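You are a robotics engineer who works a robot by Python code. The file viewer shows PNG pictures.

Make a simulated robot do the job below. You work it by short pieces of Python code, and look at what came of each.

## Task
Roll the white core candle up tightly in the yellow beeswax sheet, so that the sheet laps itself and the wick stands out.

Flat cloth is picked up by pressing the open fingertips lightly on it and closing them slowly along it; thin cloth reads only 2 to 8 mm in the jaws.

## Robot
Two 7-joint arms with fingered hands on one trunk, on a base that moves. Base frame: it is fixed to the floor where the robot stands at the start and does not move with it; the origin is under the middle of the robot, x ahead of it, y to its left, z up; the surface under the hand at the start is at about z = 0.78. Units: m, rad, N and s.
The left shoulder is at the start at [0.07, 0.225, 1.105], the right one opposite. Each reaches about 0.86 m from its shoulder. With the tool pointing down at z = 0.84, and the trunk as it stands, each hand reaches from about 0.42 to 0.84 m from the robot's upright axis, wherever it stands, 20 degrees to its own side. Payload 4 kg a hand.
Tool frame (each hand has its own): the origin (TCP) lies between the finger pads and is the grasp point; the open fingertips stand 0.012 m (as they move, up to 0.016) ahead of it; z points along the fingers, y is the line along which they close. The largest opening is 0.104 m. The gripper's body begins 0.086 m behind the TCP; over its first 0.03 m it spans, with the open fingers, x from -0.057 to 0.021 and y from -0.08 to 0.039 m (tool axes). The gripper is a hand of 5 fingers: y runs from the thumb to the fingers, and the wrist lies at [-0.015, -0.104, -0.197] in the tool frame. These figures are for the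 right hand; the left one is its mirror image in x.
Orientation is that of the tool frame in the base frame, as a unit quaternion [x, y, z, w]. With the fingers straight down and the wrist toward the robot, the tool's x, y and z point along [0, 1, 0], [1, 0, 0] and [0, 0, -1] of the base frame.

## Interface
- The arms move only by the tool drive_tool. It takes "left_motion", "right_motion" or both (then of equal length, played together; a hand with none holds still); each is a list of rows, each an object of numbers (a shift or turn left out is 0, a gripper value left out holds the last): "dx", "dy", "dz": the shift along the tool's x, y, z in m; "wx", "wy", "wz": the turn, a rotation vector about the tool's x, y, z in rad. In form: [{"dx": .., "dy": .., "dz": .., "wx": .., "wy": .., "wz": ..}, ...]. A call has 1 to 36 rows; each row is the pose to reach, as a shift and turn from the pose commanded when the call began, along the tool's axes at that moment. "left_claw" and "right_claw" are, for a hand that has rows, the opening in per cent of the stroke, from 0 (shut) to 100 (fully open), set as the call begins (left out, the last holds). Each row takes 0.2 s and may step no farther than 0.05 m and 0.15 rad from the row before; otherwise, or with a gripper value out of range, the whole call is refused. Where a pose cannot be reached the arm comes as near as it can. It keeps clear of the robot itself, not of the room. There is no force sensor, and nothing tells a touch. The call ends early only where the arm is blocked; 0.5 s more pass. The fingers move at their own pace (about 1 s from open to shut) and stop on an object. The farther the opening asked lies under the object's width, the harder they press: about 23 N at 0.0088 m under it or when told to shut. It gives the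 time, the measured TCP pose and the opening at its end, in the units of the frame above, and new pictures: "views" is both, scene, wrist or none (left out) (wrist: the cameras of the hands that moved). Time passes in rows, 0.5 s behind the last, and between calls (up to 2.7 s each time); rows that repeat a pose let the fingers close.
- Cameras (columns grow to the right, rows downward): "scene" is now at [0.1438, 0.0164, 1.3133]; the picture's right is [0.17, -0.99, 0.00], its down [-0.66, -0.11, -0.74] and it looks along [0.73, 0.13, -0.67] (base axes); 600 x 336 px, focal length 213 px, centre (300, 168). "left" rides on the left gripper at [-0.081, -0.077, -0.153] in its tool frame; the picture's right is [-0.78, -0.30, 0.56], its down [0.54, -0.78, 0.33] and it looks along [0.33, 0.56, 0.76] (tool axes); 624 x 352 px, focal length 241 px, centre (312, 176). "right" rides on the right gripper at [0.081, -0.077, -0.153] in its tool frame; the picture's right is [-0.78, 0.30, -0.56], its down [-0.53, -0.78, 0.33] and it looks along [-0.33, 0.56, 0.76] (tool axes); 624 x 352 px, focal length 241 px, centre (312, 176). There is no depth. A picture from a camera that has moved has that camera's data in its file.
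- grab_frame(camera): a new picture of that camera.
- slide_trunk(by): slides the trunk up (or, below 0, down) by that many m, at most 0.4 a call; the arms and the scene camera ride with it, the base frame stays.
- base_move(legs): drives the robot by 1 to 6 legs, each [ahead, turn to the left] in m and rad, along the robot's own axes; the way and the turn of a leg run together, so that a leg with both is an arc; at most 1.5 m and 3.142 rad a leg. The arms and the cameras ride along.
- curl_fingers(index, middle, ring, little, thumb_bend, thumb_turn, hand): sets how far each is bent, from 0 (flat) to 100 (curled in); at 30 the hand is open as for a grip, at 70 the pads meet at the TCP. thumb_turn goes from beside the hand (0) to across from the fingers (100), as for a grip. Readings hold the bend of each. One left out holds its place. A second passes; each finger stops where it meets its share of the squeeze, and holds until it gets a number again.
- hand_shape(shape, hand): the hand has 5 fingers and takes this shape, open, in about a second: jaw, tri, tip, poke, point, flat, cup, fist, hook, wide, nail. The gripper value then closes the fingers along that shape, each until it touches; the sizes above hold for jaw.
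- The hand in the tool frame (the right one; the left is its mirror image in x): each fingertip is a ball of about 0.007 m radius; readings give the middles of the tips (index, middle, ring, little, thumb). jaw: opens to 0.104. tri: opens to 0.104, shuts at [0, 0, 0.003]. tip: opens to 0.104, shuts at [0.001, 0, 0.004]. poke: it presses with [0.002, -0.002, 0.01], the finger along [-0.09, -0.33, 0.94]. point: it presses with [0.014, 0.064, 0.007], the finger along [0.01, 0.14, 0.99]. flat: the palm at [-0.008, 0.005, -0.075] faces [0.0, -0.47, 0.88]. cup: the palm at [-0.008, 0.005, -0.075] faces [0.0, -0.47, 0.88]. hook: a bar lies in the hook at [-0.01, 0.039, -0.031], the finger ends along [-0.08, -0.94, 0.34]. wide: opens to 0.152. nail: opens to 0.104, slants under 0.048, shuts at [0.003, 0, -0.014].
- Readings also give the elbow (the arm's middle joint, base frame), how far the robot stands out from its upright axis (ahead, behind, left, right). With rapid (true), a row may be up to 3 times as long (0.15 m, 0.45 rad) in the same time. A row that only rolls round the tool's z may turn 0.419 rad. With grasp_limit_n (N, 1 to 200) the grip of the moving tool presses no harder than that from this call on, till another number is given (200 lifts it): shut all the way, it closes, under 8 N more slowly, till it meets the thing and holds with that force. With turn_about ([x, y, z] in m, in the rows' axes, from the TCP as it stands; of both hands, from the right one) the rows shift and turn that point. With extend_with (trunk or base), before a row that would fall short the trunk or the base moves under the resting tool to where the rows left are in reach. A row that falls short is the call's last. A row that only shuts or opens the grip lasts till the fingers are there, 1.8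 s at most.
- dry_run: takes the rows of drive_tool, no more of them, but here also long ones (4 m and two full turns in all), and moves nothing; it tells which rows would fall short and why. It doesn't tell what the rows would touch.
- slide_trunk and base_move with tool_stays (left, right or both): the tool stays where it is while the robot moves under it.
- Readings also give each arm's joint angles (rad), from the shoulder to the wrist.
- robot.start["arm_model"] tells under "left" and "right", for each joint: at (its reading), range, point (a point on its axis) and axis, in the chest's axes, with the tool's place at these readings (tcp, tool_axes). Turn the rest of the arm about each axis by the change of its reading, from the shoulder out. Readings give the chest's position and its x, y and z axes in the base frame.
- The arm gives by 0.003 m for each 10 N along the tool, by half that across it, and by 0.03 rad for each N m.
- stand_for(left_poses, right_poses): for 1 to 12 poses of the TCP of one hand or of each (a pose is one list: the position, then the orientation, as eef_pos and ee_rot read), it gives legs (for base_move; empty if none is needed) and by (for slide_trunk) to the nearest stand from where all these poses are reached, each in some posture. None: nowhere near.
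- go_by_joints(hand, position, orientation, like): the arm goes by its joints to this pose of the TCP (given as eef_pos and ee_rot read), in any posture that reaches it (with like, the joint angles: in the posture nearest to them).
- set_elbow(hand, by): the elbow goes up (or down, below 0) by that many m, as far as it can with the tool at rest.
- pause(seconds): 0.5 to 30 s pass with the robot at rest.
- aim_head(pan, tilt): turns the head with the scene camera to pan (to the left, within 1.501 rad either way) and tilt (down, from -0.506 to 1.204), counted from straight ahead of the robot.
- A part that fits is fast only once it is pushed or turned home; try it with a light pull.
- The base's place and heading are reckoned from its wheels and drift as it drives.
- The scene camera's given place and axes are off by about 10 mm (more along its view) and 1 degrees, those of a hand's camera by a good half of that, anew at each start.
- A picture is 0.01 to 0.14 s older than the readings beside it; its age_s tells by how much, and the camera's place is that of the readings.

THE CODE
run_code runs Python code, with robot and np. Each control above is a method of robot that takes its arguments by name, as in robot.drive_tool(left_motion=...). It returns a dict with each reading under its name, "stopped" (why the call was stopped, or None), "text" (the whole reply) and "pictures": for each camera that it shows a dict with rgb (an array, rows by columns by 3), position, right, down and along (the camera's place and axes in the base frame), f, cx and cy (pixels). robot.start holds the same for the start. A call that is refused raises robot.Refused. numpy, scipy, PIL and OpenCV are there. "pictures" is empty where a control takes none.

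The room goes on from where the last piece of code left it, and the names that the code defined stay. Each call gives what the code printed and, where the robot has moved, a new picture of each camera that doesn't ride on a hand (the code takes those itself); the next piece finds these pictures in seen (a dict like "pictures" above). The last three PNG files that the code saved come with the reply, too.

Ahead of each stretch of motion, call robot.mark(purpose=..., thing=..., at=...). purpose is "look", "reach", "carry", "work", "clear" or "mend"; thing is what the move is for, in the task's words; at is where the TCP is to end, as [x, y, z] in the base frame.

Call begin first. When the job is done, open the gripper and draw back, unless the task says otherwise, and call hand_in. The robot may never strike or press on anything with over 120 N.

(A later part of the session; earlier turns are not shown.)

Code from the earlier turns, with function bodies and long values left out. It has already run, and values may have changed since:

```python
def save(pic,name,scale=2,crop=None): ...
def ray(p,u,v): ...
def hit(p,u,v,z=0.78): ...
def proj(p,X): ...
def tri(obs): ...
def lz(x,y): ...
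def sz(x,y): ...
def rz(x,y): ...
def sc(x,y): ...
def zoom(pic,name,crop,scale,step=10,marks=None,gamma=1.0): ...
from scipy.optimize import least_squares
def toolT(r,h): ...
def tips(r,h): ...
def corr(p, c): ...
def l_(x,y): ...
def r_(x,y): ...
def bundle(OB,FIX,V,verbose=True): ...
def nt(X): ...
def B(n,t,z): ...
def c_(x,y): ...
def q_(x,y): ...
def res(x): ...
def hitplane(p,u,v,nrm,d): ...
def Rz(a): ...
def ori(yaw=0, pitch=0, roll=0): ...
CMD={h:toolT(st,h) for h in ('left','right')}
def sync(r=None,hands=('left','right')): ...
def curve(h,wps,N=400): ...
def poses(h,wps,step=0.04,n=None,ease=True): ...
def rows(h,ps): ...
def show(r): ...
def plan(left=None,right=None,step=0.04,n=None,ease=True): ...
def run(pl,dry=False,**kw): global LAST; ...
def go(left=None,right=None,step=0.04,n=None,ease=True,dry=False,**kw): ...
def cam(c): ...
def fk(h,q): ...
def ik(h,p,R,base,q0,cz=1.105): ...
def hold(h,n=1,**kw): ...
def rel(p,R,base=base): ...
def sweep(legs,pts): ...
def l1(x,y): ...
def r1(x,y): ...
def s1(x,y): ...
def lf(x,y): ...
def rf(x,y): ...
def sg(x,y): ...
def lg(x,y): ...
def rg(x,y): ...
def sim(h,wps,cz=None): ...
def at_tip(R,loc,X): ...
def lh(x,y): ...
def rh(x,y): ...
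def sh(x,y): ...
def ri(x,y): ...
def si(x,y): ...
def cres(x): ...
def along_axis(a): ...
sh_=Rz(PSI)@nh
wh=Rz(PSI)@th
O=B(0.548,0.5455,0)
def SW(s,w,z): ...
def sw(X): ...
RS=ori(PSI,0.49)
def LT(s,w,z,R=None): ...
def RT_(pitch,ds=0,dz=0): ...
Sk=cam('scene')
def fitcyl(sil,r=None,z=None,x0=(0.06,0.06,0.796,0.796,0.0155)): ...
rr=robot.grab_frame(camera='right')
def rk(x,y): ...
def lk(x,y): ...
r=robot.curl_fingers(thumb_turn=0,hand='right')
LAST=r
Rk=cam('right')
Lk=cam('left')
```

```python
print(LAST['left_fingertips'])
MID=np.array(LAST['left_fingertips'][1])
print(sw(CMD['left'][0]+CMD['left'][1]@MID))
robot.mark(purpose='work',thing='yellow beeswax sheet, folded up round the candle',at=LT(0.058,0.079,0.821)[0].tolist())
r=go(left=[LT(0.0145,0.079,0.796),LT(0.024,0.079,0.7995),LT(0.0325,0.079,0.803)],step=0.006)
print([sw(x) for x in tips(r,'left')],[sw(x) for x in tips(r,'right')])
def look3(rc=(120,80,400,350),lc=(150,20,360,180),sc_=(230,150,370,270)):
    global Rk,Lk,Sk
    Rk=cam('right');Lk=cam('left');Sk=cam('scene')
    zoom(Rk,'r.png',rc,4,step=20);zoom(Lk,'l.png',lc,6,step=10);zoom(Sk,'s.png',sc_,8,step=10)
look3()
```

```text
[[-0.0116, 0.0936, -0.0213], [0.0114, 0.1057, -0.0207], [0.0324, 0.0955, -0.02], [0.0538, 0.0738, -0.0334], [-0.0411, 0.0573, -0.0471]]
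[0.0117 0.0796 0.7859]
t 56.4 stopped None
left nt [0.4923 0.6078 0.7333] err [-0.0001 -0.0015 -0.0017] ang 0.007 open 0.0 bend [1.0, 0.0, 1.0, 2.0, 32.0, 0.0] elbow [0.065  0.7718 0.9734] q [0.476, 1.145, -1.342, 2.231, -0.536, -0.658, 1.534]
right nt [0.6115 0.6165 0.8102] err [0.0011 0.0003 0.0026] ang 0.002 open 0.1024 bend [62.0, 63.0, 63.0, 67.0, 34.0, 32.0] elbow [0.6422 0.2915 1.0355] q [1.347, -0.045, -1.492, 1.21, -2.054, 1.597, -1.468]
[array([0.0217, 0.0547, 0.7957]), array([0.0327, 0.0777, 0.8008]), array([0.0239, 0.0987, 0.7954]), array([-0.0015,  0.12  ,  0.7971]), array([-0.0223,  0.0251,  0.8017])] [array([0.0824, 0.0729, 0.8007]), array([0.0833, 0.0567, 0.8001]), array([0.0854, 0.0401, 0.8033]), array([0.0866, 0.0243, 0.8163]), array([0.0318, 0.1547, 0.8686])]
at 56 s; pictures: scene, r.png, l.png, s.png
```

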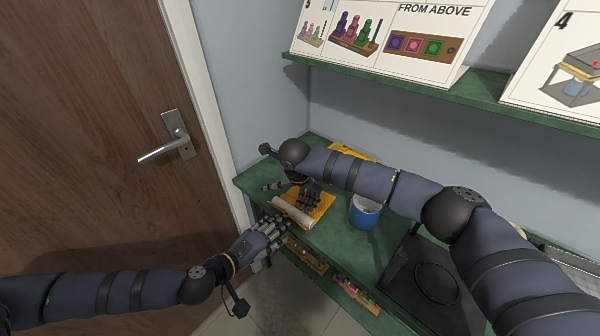

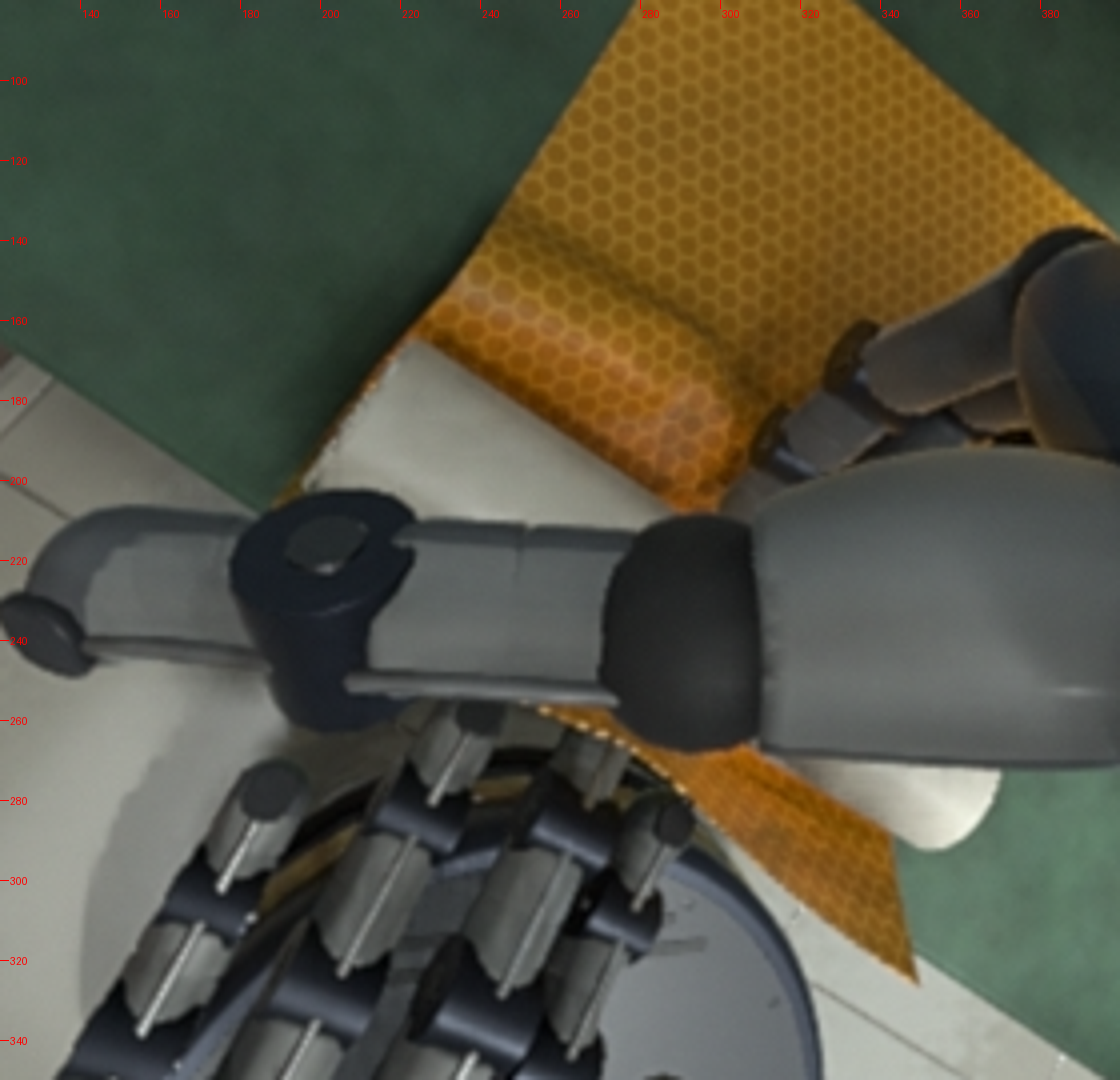

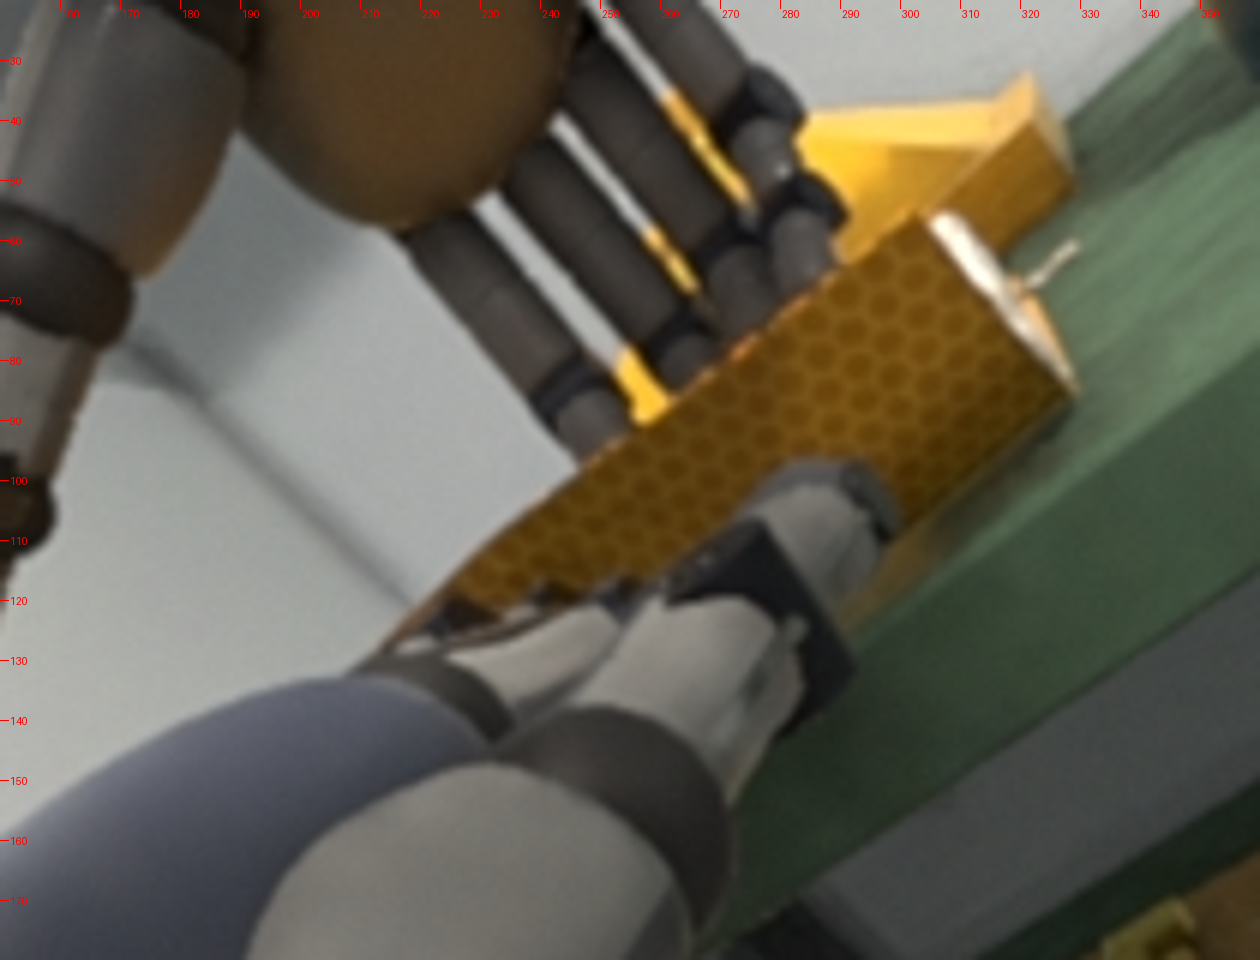

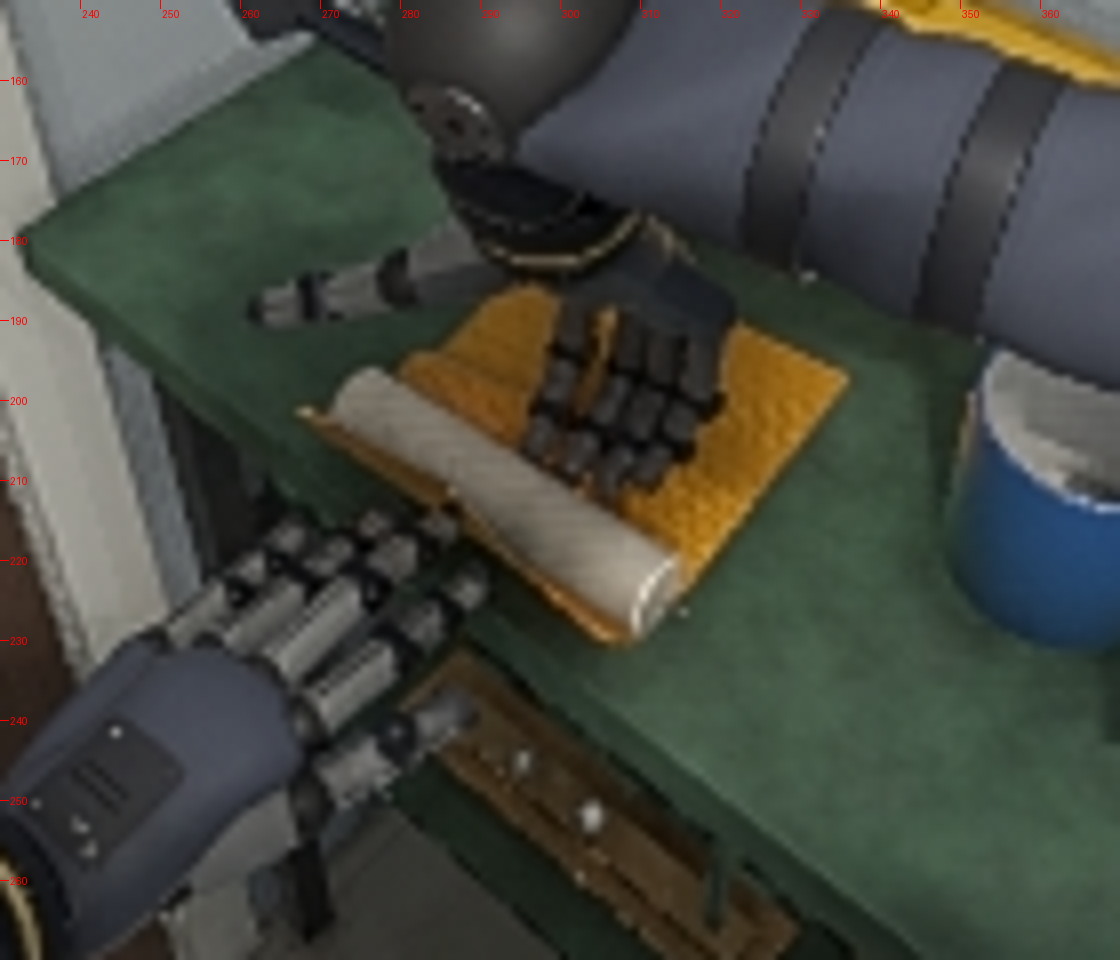

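```python
def rk(x,y): return (Rk,120+x/4,80+y/4)
def lk(x,y): return (Lk,150+x/6,20+y/6)
def sk(x,y): return (Sk,230+x/8,150+y/8)
X,e=tri([rk(919,986),lk(915,210)]);print('NR',sw(X),e)
def hitw(a,w): return sw(hitplane(*a,wh,O@wh+w))
print('edge mid (right cam ray) at z:',[sw(hit(*rk(600,730),z)) for z in (0.81,0.815,0.82)])
print('edge mid (left cam) at s',[sw(hitplane(*lk(520,520),sh_,O@sh_+s)) for s in (0.03,0.04)])
print('left mid tip',proj(Rk,tips(r,'left')[1]),rk(590,755)[1:])
```

```text
NR [ 0.0206 -0.0011  0.8189] [array([-0.3, -0.2]), array([ 0. , -0.4])]
edge mid (right cam ray) at z: [array([0.0317, 0.0797, 0.81  ]), array([0.0324, 0.0816, 0.815 ]), array([0.0332, 0.0836, 0.82  ])]
edge mid (left cam) at s [array([0.03  , 0.0724, 0.8234]), array([0.04  , 0.0765, 0.823 ])]
left mid tip [269.96028332 258.55507624] (267.5, 268.75)
at 56 s; pictures: none, as the robot has not moved
```

```python
ftl=np.array(LAST['left_fingertips']);IR=(ftl[0]+ftl[2])/2
off=sw(CMD['left'][0]+RS@IR)-sw(CMD['left'][0]+RS@MID);print(off)
cs,cz=0.0572,0.797
def arc(phi,R): return cs+R*np.cos(np.radians(phi)),cz+R*np.sin(np.radians(phi))
wp=[]
for phi in (155,140,125,112):
    s_,z_=arc(phi,0.0258);wp.append(LT(s_,0.079,z_+0.001))
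for phi,R in ((122,0.0258),(110,0.025),(100,0.0235)):
    s_,z_=arc(phi,R);wp.append(LT(s_-off[0],0.079,z_-off[2]+0.001))
print([sw(p+R@MID) for p,R in wp])
r=run({'left':wp})
print([sw(x) for x in tips(r,'left')],[sw(x) for x in tips(r,'right')])
look3(lc=(150,30,380,200))
```

```text
[-0.0098 -0.001  -0.0053]
[array([0.0338, 0.079 , 0.8089]), array([0.0374, 0.079 , 0.8146]), array([0.0424, 0.079 , 0.8191]), array([0.0475, 0.079 , 0.8219]), array([0.0533, 0.079 , 0.8252]), array([0.0584, 0.079 , 0.8268]), array([0.0629, 0.079 , 0.8264])]
t 58.1 stopped None
left nt [0.5235 0.611  0.758 ] err [ 0.0008 -0.0005 -0.0004] ang 0.007 open 0.0 bend [1.0, 0.0, 1.0, 2.0, 32.0, 0.0] elbow [0.0914 0.7757 0.9772] q [0.607, 1.101, -1.363, 2.227, -0.356, -0.684, 1.428]
right nt [0.6116 0.6165 0.81  ] err [0.0012 0.0003 0.0024] ang 0.002 open 0.1271 bend [62.0, 63.0, 63.0, 67.0, 24.0, 4.0] elbow [0.6422 0.2915 1.0355] q [1.346, -0.045, -1.494, 1.208, -2.056, 1.595, -1.468]
[array([0.0531, 0.0556, 0.8204]), array([0.064 , 0.0787, 0.8255]), array([0.0553, 0.0997, 0.8201]), array([0.0298, 0.121 , 0.8218]), array([0.009 , 0.0261, 0.8264])] [array([0.0825, 0.0729, 0.8005]), array([0.0834, 0.0567, 0.7999]), array([0.0855, 0.0401, 0.8031]), array([0.0885, 0.0237, 0.8153]), array([0.0666, 0.1746, 0.898 ])]
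at 58 s; pictures: scene, r.png, l.png, s.png
```

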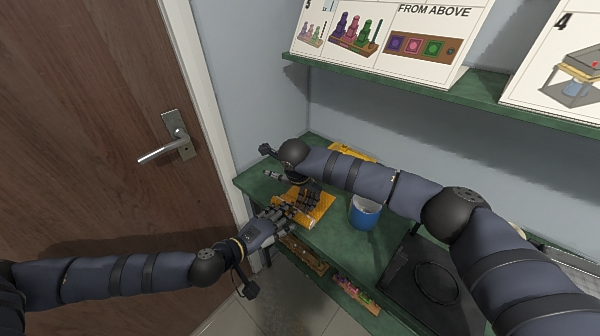

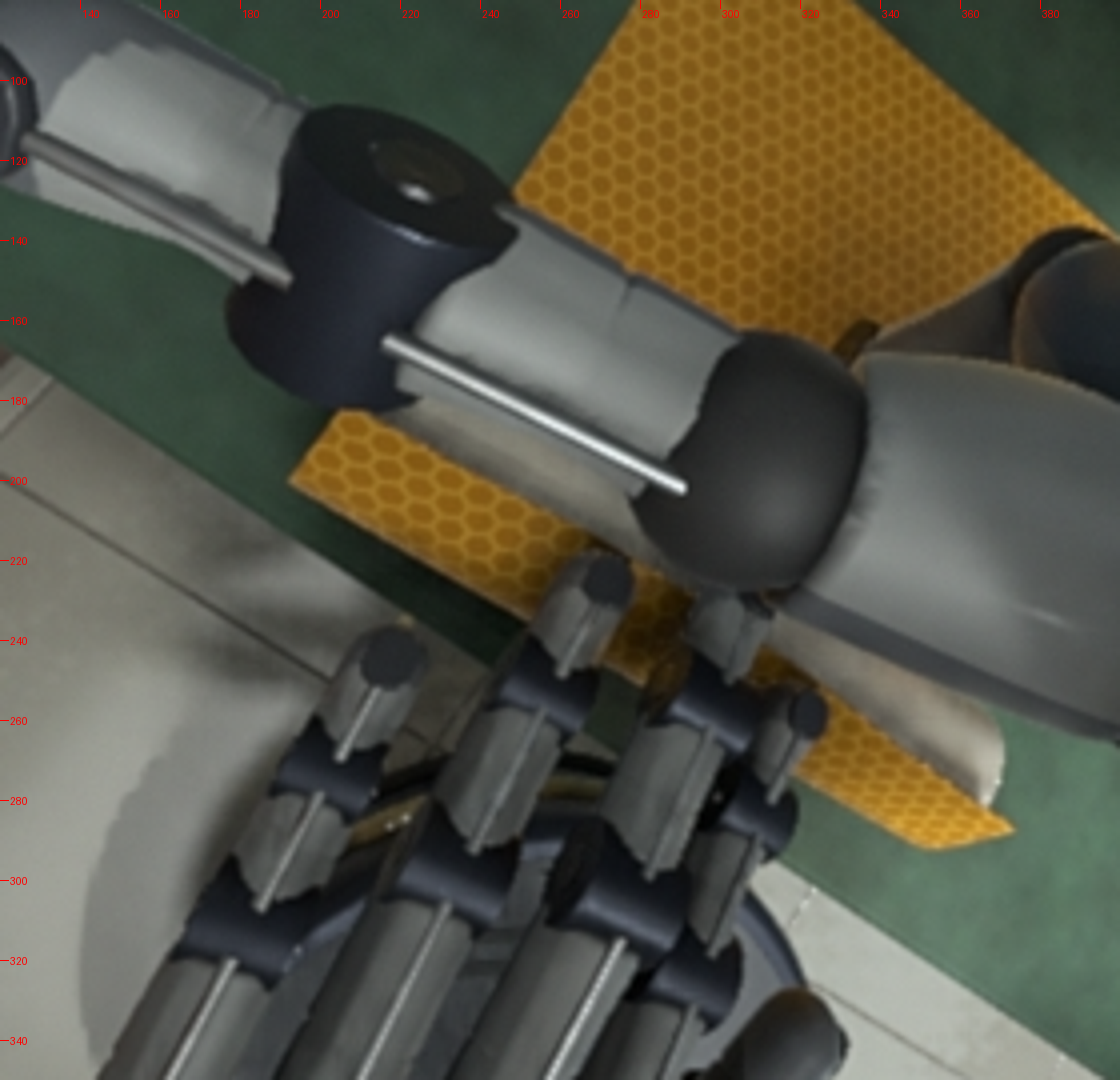

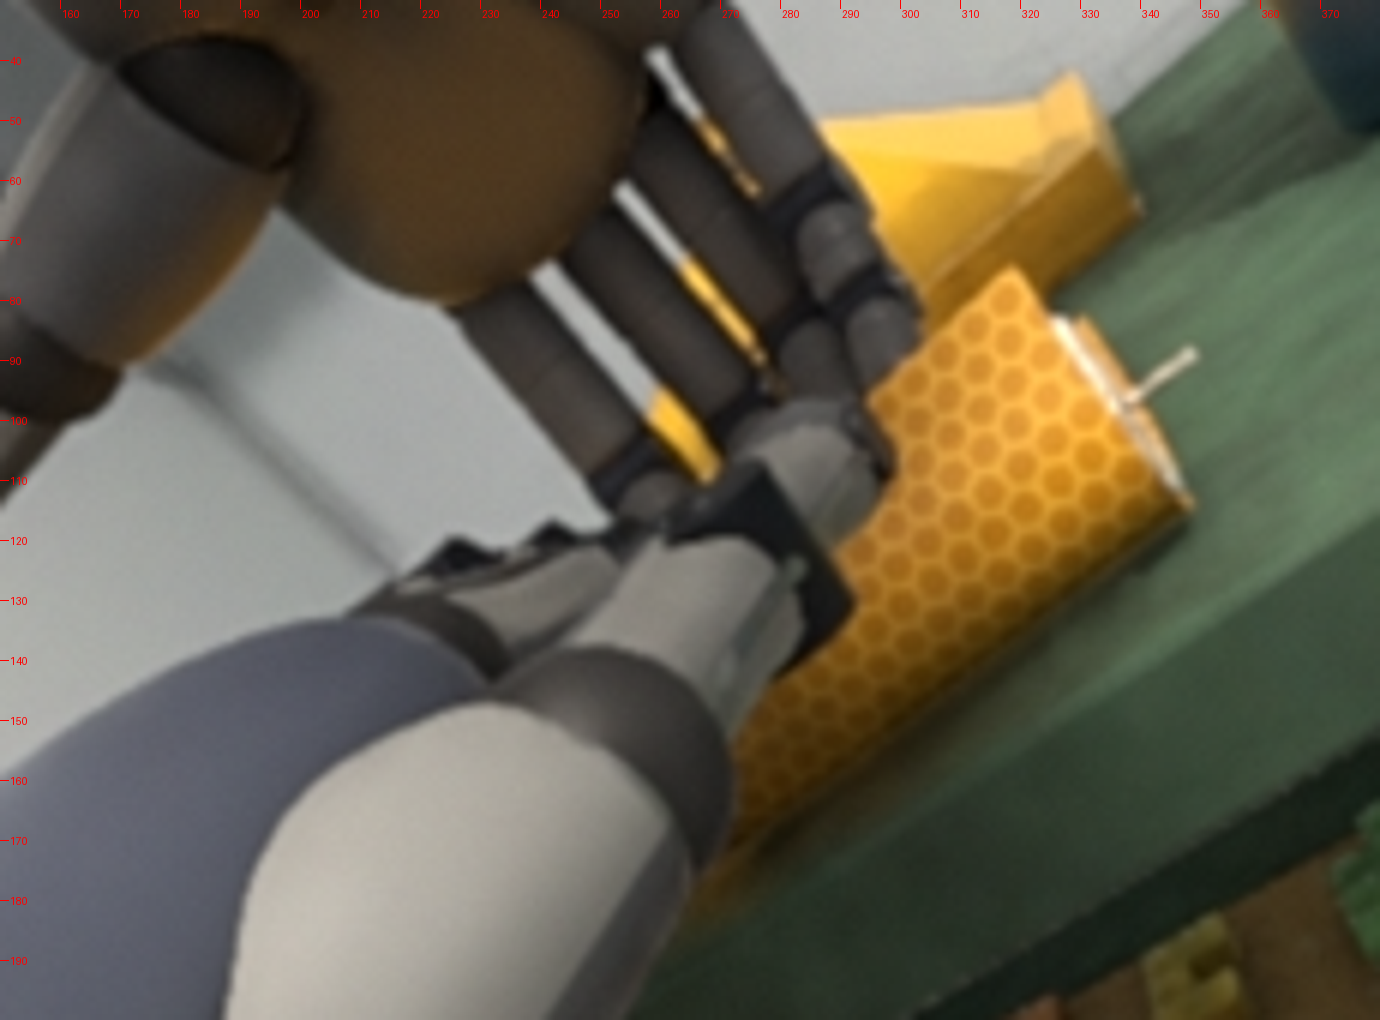

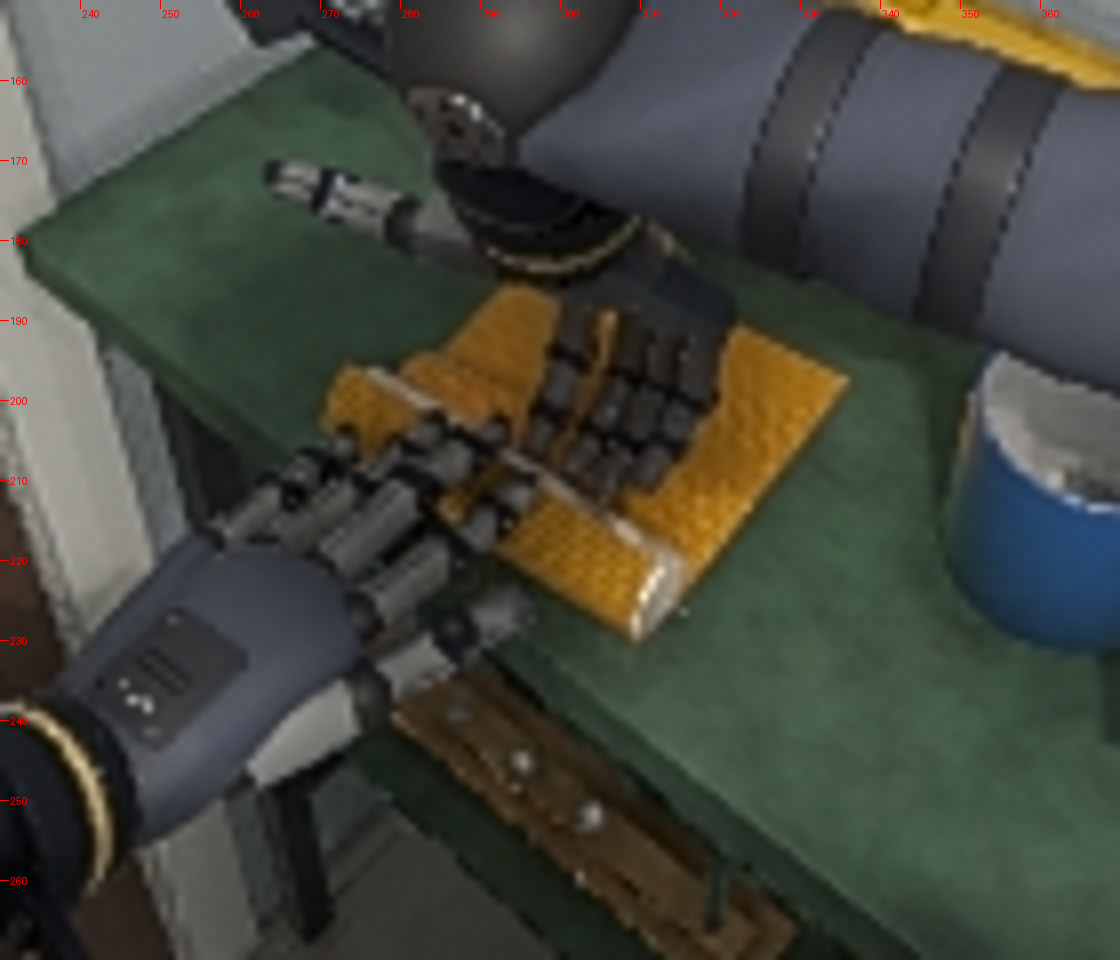

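```python
def lk(x,y): return (Lk,150+x/6,30+y/6)
X,e=tri([rk(1016,828),lk(1012,263)]);print('NR',sw(X),e)
X,e=tri([sk(686,610),lk(1197,352)]);print('wick tip',sw(X),e,hitw(lk(1197,352),-0.016))
print('wick root',sw(hitplane(*lk(1122,405),sh_,O@sh_+0.056)),'tip',sw(hitplane(*lk(1197,352),sh_,O@sh_+0.056)))
print('flap edge at z .815',[sw(hit(*rk(*a),0.815)) for a in ((400,420),(570,526),(650,567),(765,645),(900,741))])
print('near silhouette z .797',[sw(hit(*rk(*a),0.797)) for a in ((288,481),(520,617),(800,785),(925,849))])
for i in range(3): print(proj(Rk,tips(r,'left')[i])*4-[480,320])
```

```text
NR [ 0.0556 -0.002   0.8224] [array([-0.2, -0.1]), array([ 0. , -0.2])]
wick tip [ 0.0588 -0.0132  0.7965] [array([0.5, 0.5]), array([-2.2,  0.6])] [-0.0585 -0.016   0.8278]
wick root [ 0.056  -0.0025  0.7973] tip [ 0.056  -0.015   0.7966]
flap edge at z .815 [array([0.0586, 0.139 , 0.815 ]), array([0.0589, 0.1061, 0.815 ]), array([0.0603, 0.0899, 0.815 ]), array([0.0596, 0.0626, 0.815 ]), array([0.0579, 0.0263, 0.815 ])]
near silhouette z .797 [array([0.0403, 0.147 , 0.797 ]), array([0.0403, 0.1   , 0.797 ]), array([0.0396, 0.0299, 0.797 ]), array([ 0.0412, -0.006 ,  0.797 ])]
[787.32748351 702.22783157]
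[731.58248286 591.1681742 ]
[596.07057185 568.16651871]
at 58 s; pictures: none, as the robot has not moved
```

```python
def LI(s,w,z,R=None):
    R=RS if R is None else R
    return (at_tip(R,IR,SW(s,w,z)),R)
print(sw(CMD['left'][0]+RS@IR))
robot.mark(purpose='work',thing='edge of the yellow beeswax sheet, pressed onto the candle',at=LI(0.056,0.032,0.8195)[0].tolist())
r=go(left=[LI(0.049,0.072,0.830),LI(0.044,0.045,0.833),LI(0.046,0.032,0.831)],step=0.015)
look3(lc=(150,30,380,200))
```

```text
[0.0531 0.078  0.8212]
t 59.6 stopped None
left nt [0.5209 0.5652 0.7693] err [0.002  0.0001 0.001 ] ang 0.007 open 0.0 bend [1.0, 0.0, 1.0, 2.0, 32.0, 0.0] elbow [0.1051 0.7662 0.9507] q [0.585, 1.014, -1.381, 2.318, -0.351, -0.852, 1.354]
right nt [0.6115 0.6165 0.8102] err [0.0011 0.0003 0.0026] ang 0.002 open 0.1272 bend [62.0, 63.0, 63.0, 67.0, 35.0, 4.0] elbow [0.6422 0.2915 1.0355] q [1.346, -0.045, -1.494, 1.208, -2.056, 1.595, -1.468]
at 60 s; pictures: scene, r.png, l.png, s.png
```

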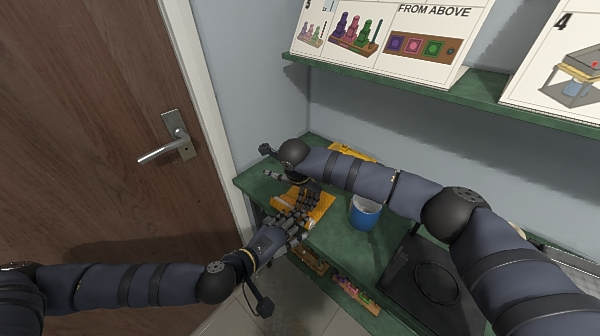

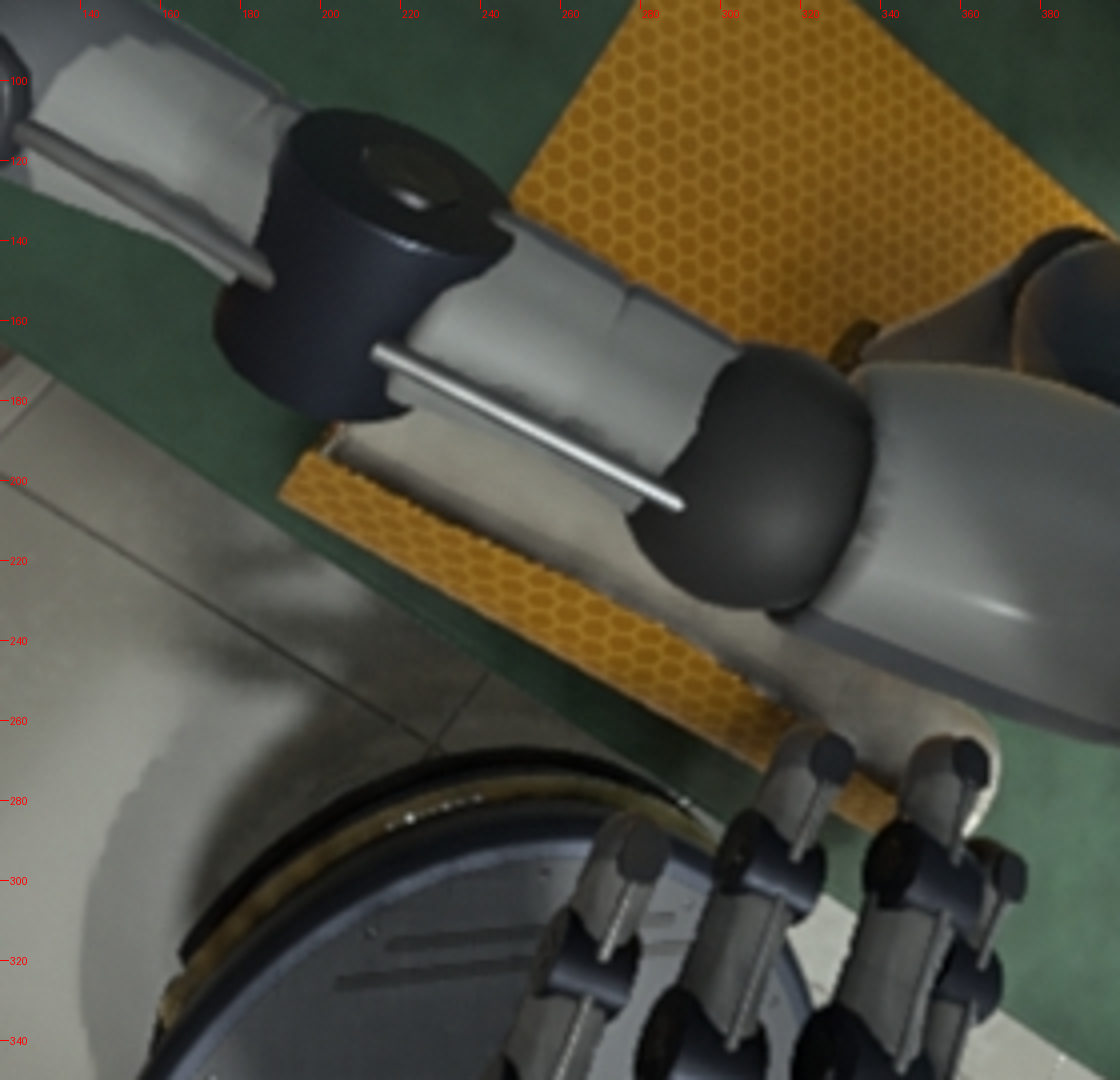

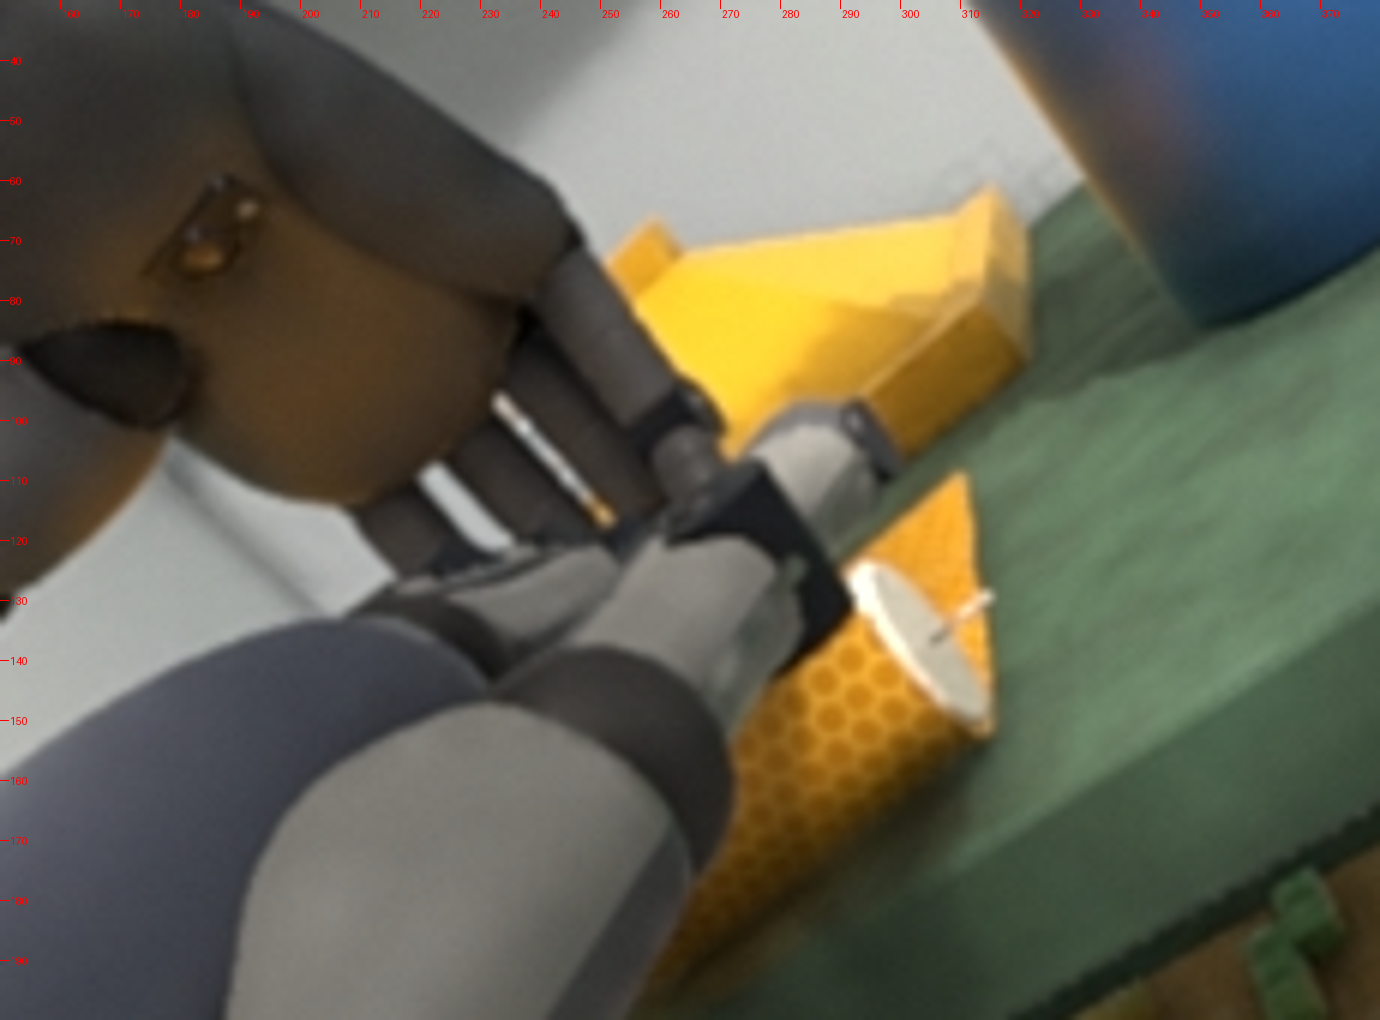

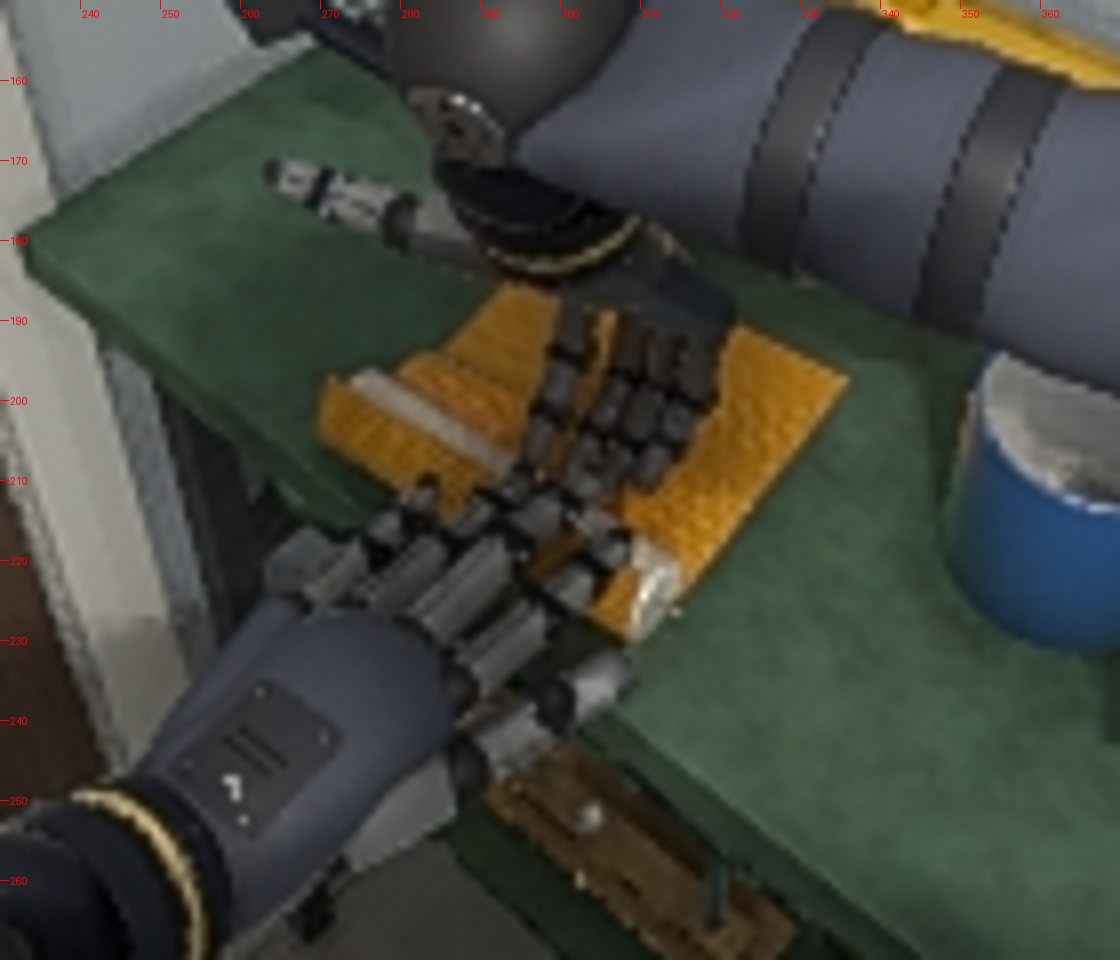

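```python
X,e=tri([rk(308,448),sk(335,378)]);print('NL',sw(X),e)
for z in (0.818,0.824): print(z,[sw(hit(*rk(*a),z)) for a in ((308,448),(420,505),(560,572),(660,628),(790,712),(893,795))])
print('near silhouette z .797',[sw(hit(*rk(*a),0.797)) for a in ((277,497),(520,632),(755,765))])
```

```text
NL [0.0482 0.1472 0.8197] [array([ 1.1, -0.2]), array([-0.2,  0. ])]
0.818 [array([0.0477, 0.1476, 0.818 ]), array([0.049, 0.129, 0.818]), array([0.0515, 0.1039, 0.818 ]), array([0.0523, 0.0833, 0.818 ]), array([0.0516, 0.0526, 0.818 ]), array([0.0485, 0.0239, 0.818 ])]
0.824 [array([0.048 , 0.1476, 0.824 ]), array([0.0493, 0.1297, 0.824 ]), array([0.0517, 0.1055, 0.824 ]), array([0.0524, 0.0857, 0.824 ]), array([0.0519, 0.0561, 0.824 ]), array([0.0488, 0.0285, 0.824 ])]
near silhouette z .797 [array([0.037 , 0.1469, 0.797 ]), array([0.0378, 0.0984, 0.797 ]), array([0.0384, 0.0414, 0.797 ])]
at 60 s; pictures: none, as the robot has not moved
```

```python
def wipe(w): return [LI(0.0425,w,0.8255),LI(0.047,w,0.8225),LI(0.052,w,0.8212),LI(0.0562,w,0.8195)]
r=run({'left':wipe(0.030)})
print([sw(x) for x in tips(r,'left')])
look3(lc=(150,30,380,200))
```

```text
t 60.8 stopped None
left nt [0.5295 0.5634 0.7579] err [ 0.0003 -0.0004  0.0011] ang 0.001 open 0.0 bend [1.0, 0.0, 2.0, 2.0, 32.0, 0.0] elbow [0.1118 0.7664 0.9451] q [0.595, 0.984, -1.396, 2.272, -0.368, -0.838, 1.37]
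right nt [0.6127 0.616  0.8094] err [ 0.0022 -0.0002  0.0018] ang 0.002 open 0.1272 bend [62.0, 63.0, 63.0, 67.0, 35.0, 4.0] elbow [0.6428 0.2932 1.0364] q [1.347, -0.042, -1.492, 1.211, -2.054, 1.597, -1.468]
[array([0.0562, 0.0085, 0.8207]), array([0.0663, 0.0306, 0.8259]), array([0.0569, 0.0509, 0.8192]), array([0.0321, 0.073 , 0.8221]), array([ 0.0112, -0.0219,  0.8264])]
at 61 s; pictures: scene, r.png, l.png, s.png
```

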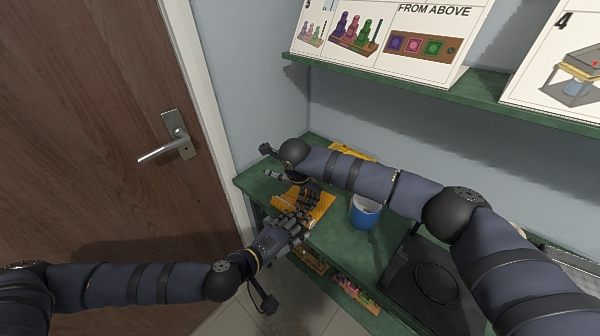

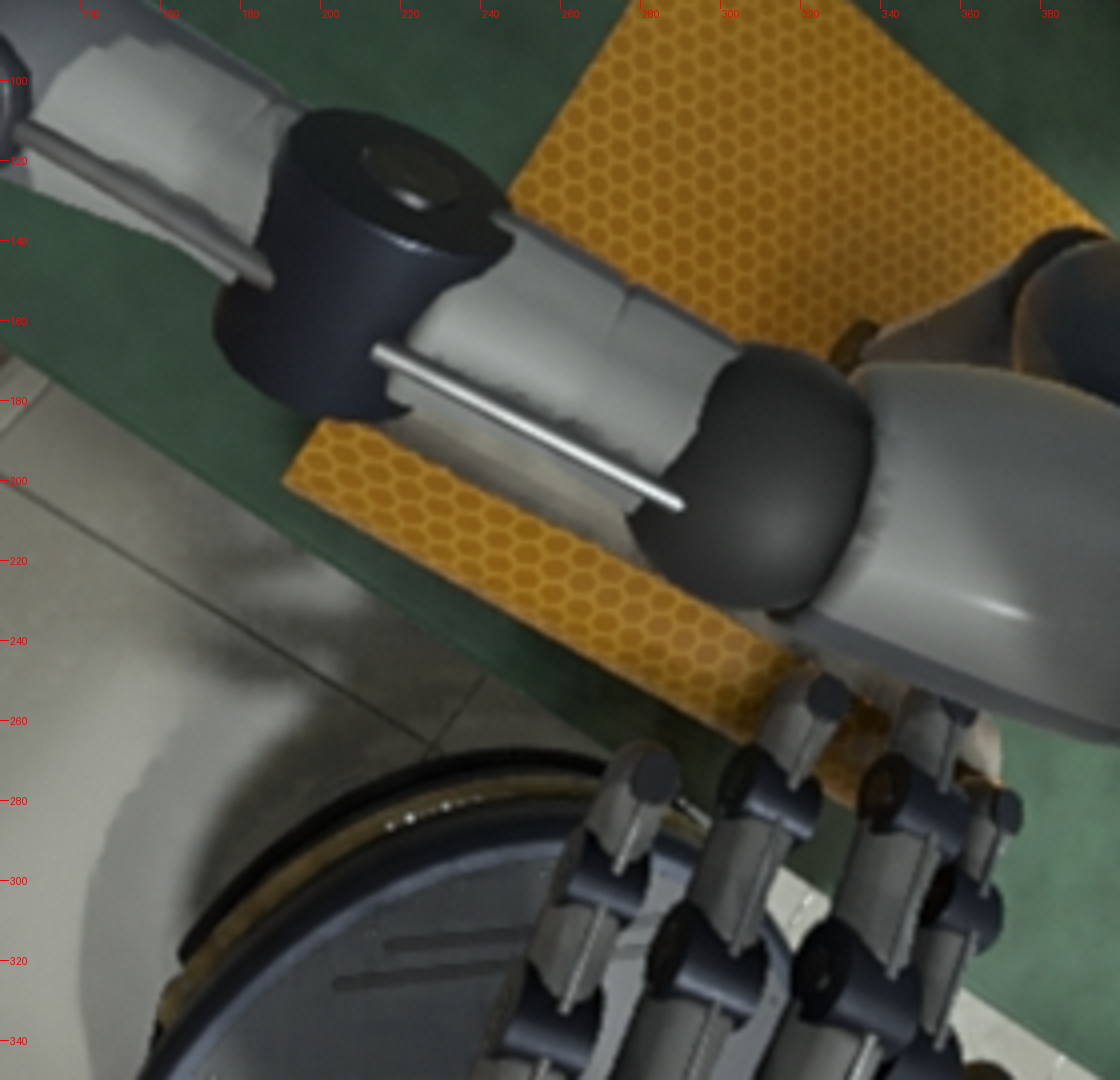

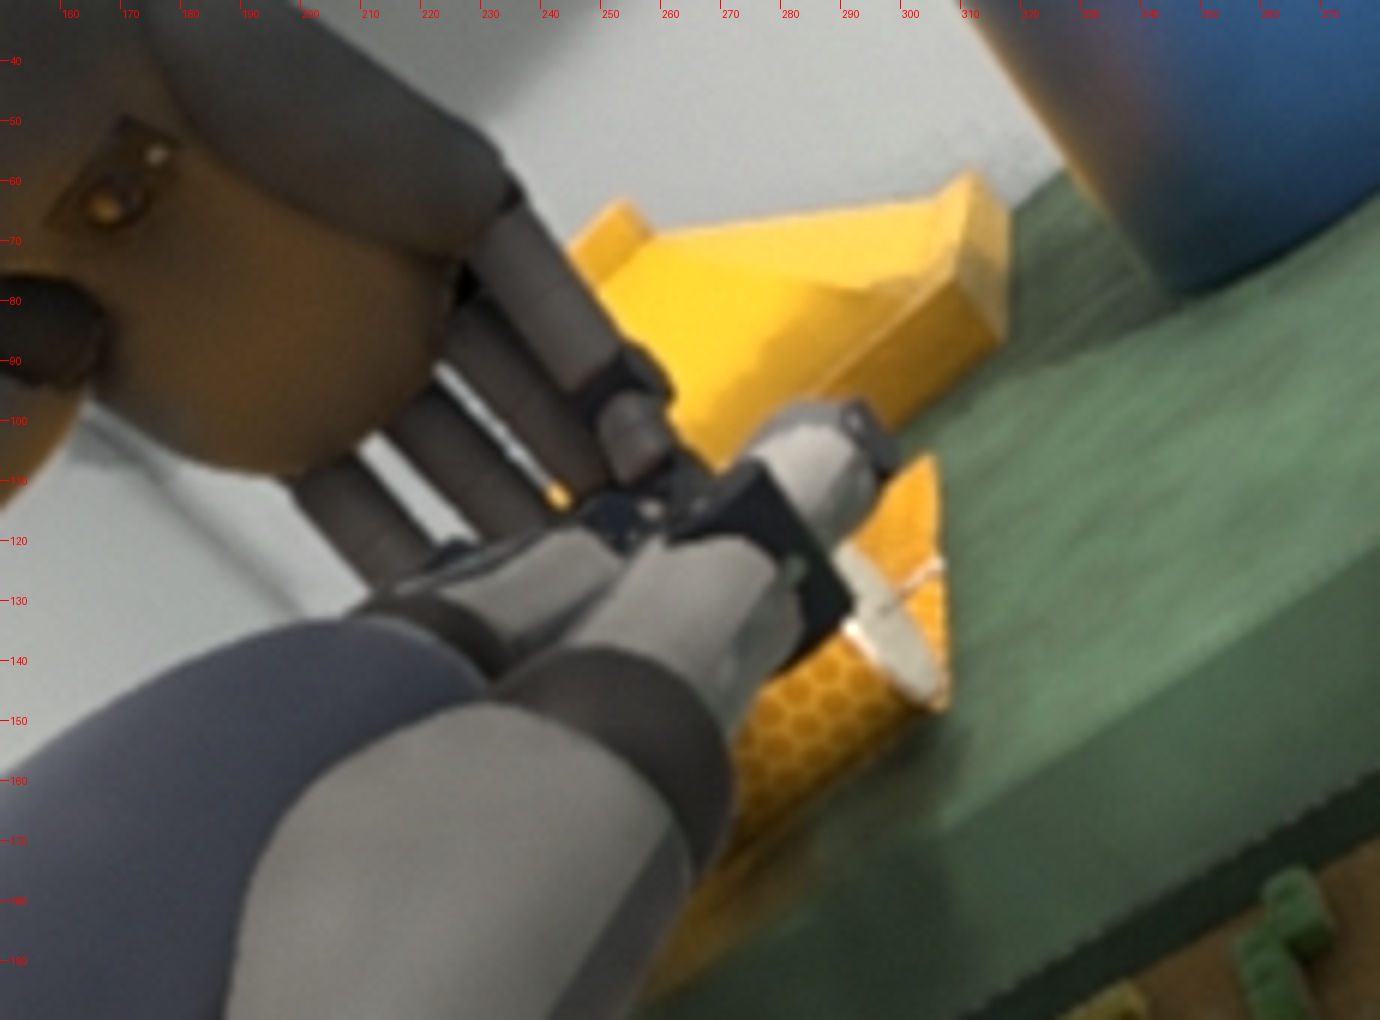

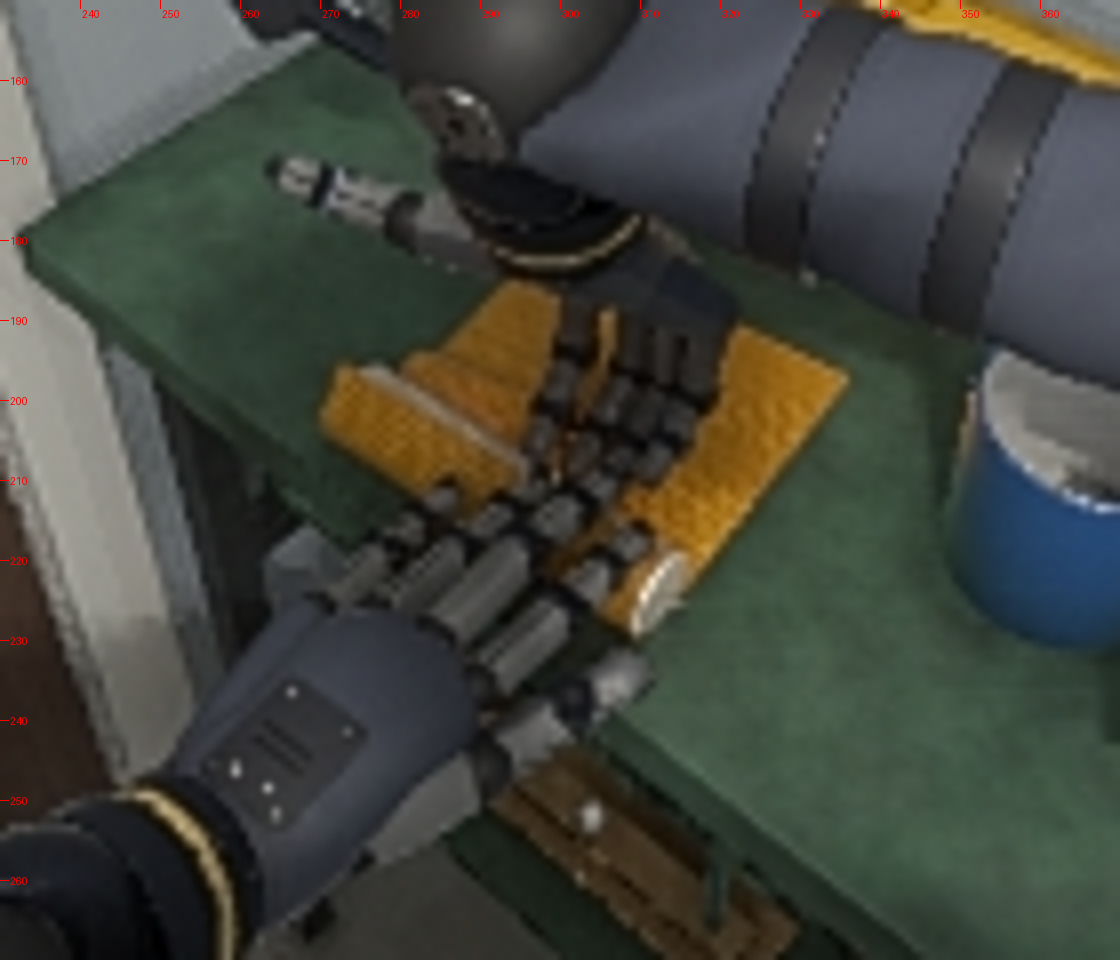

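```python
robot.mark(purpose='work',thing='edge of the yellow beeswax sheet, pressed onto the candle',at=LI(0.056,0.119,0.8195)[0].tolist())
wp=[LI(0.052,0.032,0.827),LI(0.046,0.05,0.8325),LI(0.043,0.08,0.833),LI(0.041,0.108,0.8325),LI(0.040,0.119,0.829)]+wipe(0.119)
r=run({'left':wp})
print([sw(x) for x in tips(r,'left')])
look3(lc=(170,20,400,190))
```

```text
t 63.2 stopped None
left nt [0.5225 0.651  0.7563] err [-0.0004 -0.0016 -0.0005] ang 0.001 open 0.0962 bend [1.0, 0.0, 1.0, 2.0, 32.0, 0.0] elbow [0.0777 0.7815 0.9923] q [0.627, 1.169, -1.335, 2.154, -0.36, -0.546, 1.48]
right nt [0.6126 0.616  0.8093] err [ 0.0022 -0.0001  0.0017] ang 0.002 open 0.1271 bend [62.0, 63.0, 63.0, 67.0, 35.0, 4.0] elbow [0.6428 0.2932 1.0364] q [1.346, -0.044, -1.492, 1.211, -2.054, 1.597, -1.468]
[array([0.0547, 0.0959, 0.8238]), array([0.0655, 0.1185, 0.8243]), array([0.0556, 0.139 , 0.8194]), array([0.0308, 0.1606, 0.8217]), array([0.0104, 0.066 , 0.8248])]
at 63 s; pictures: scene, r.png, l.png, s.png
```

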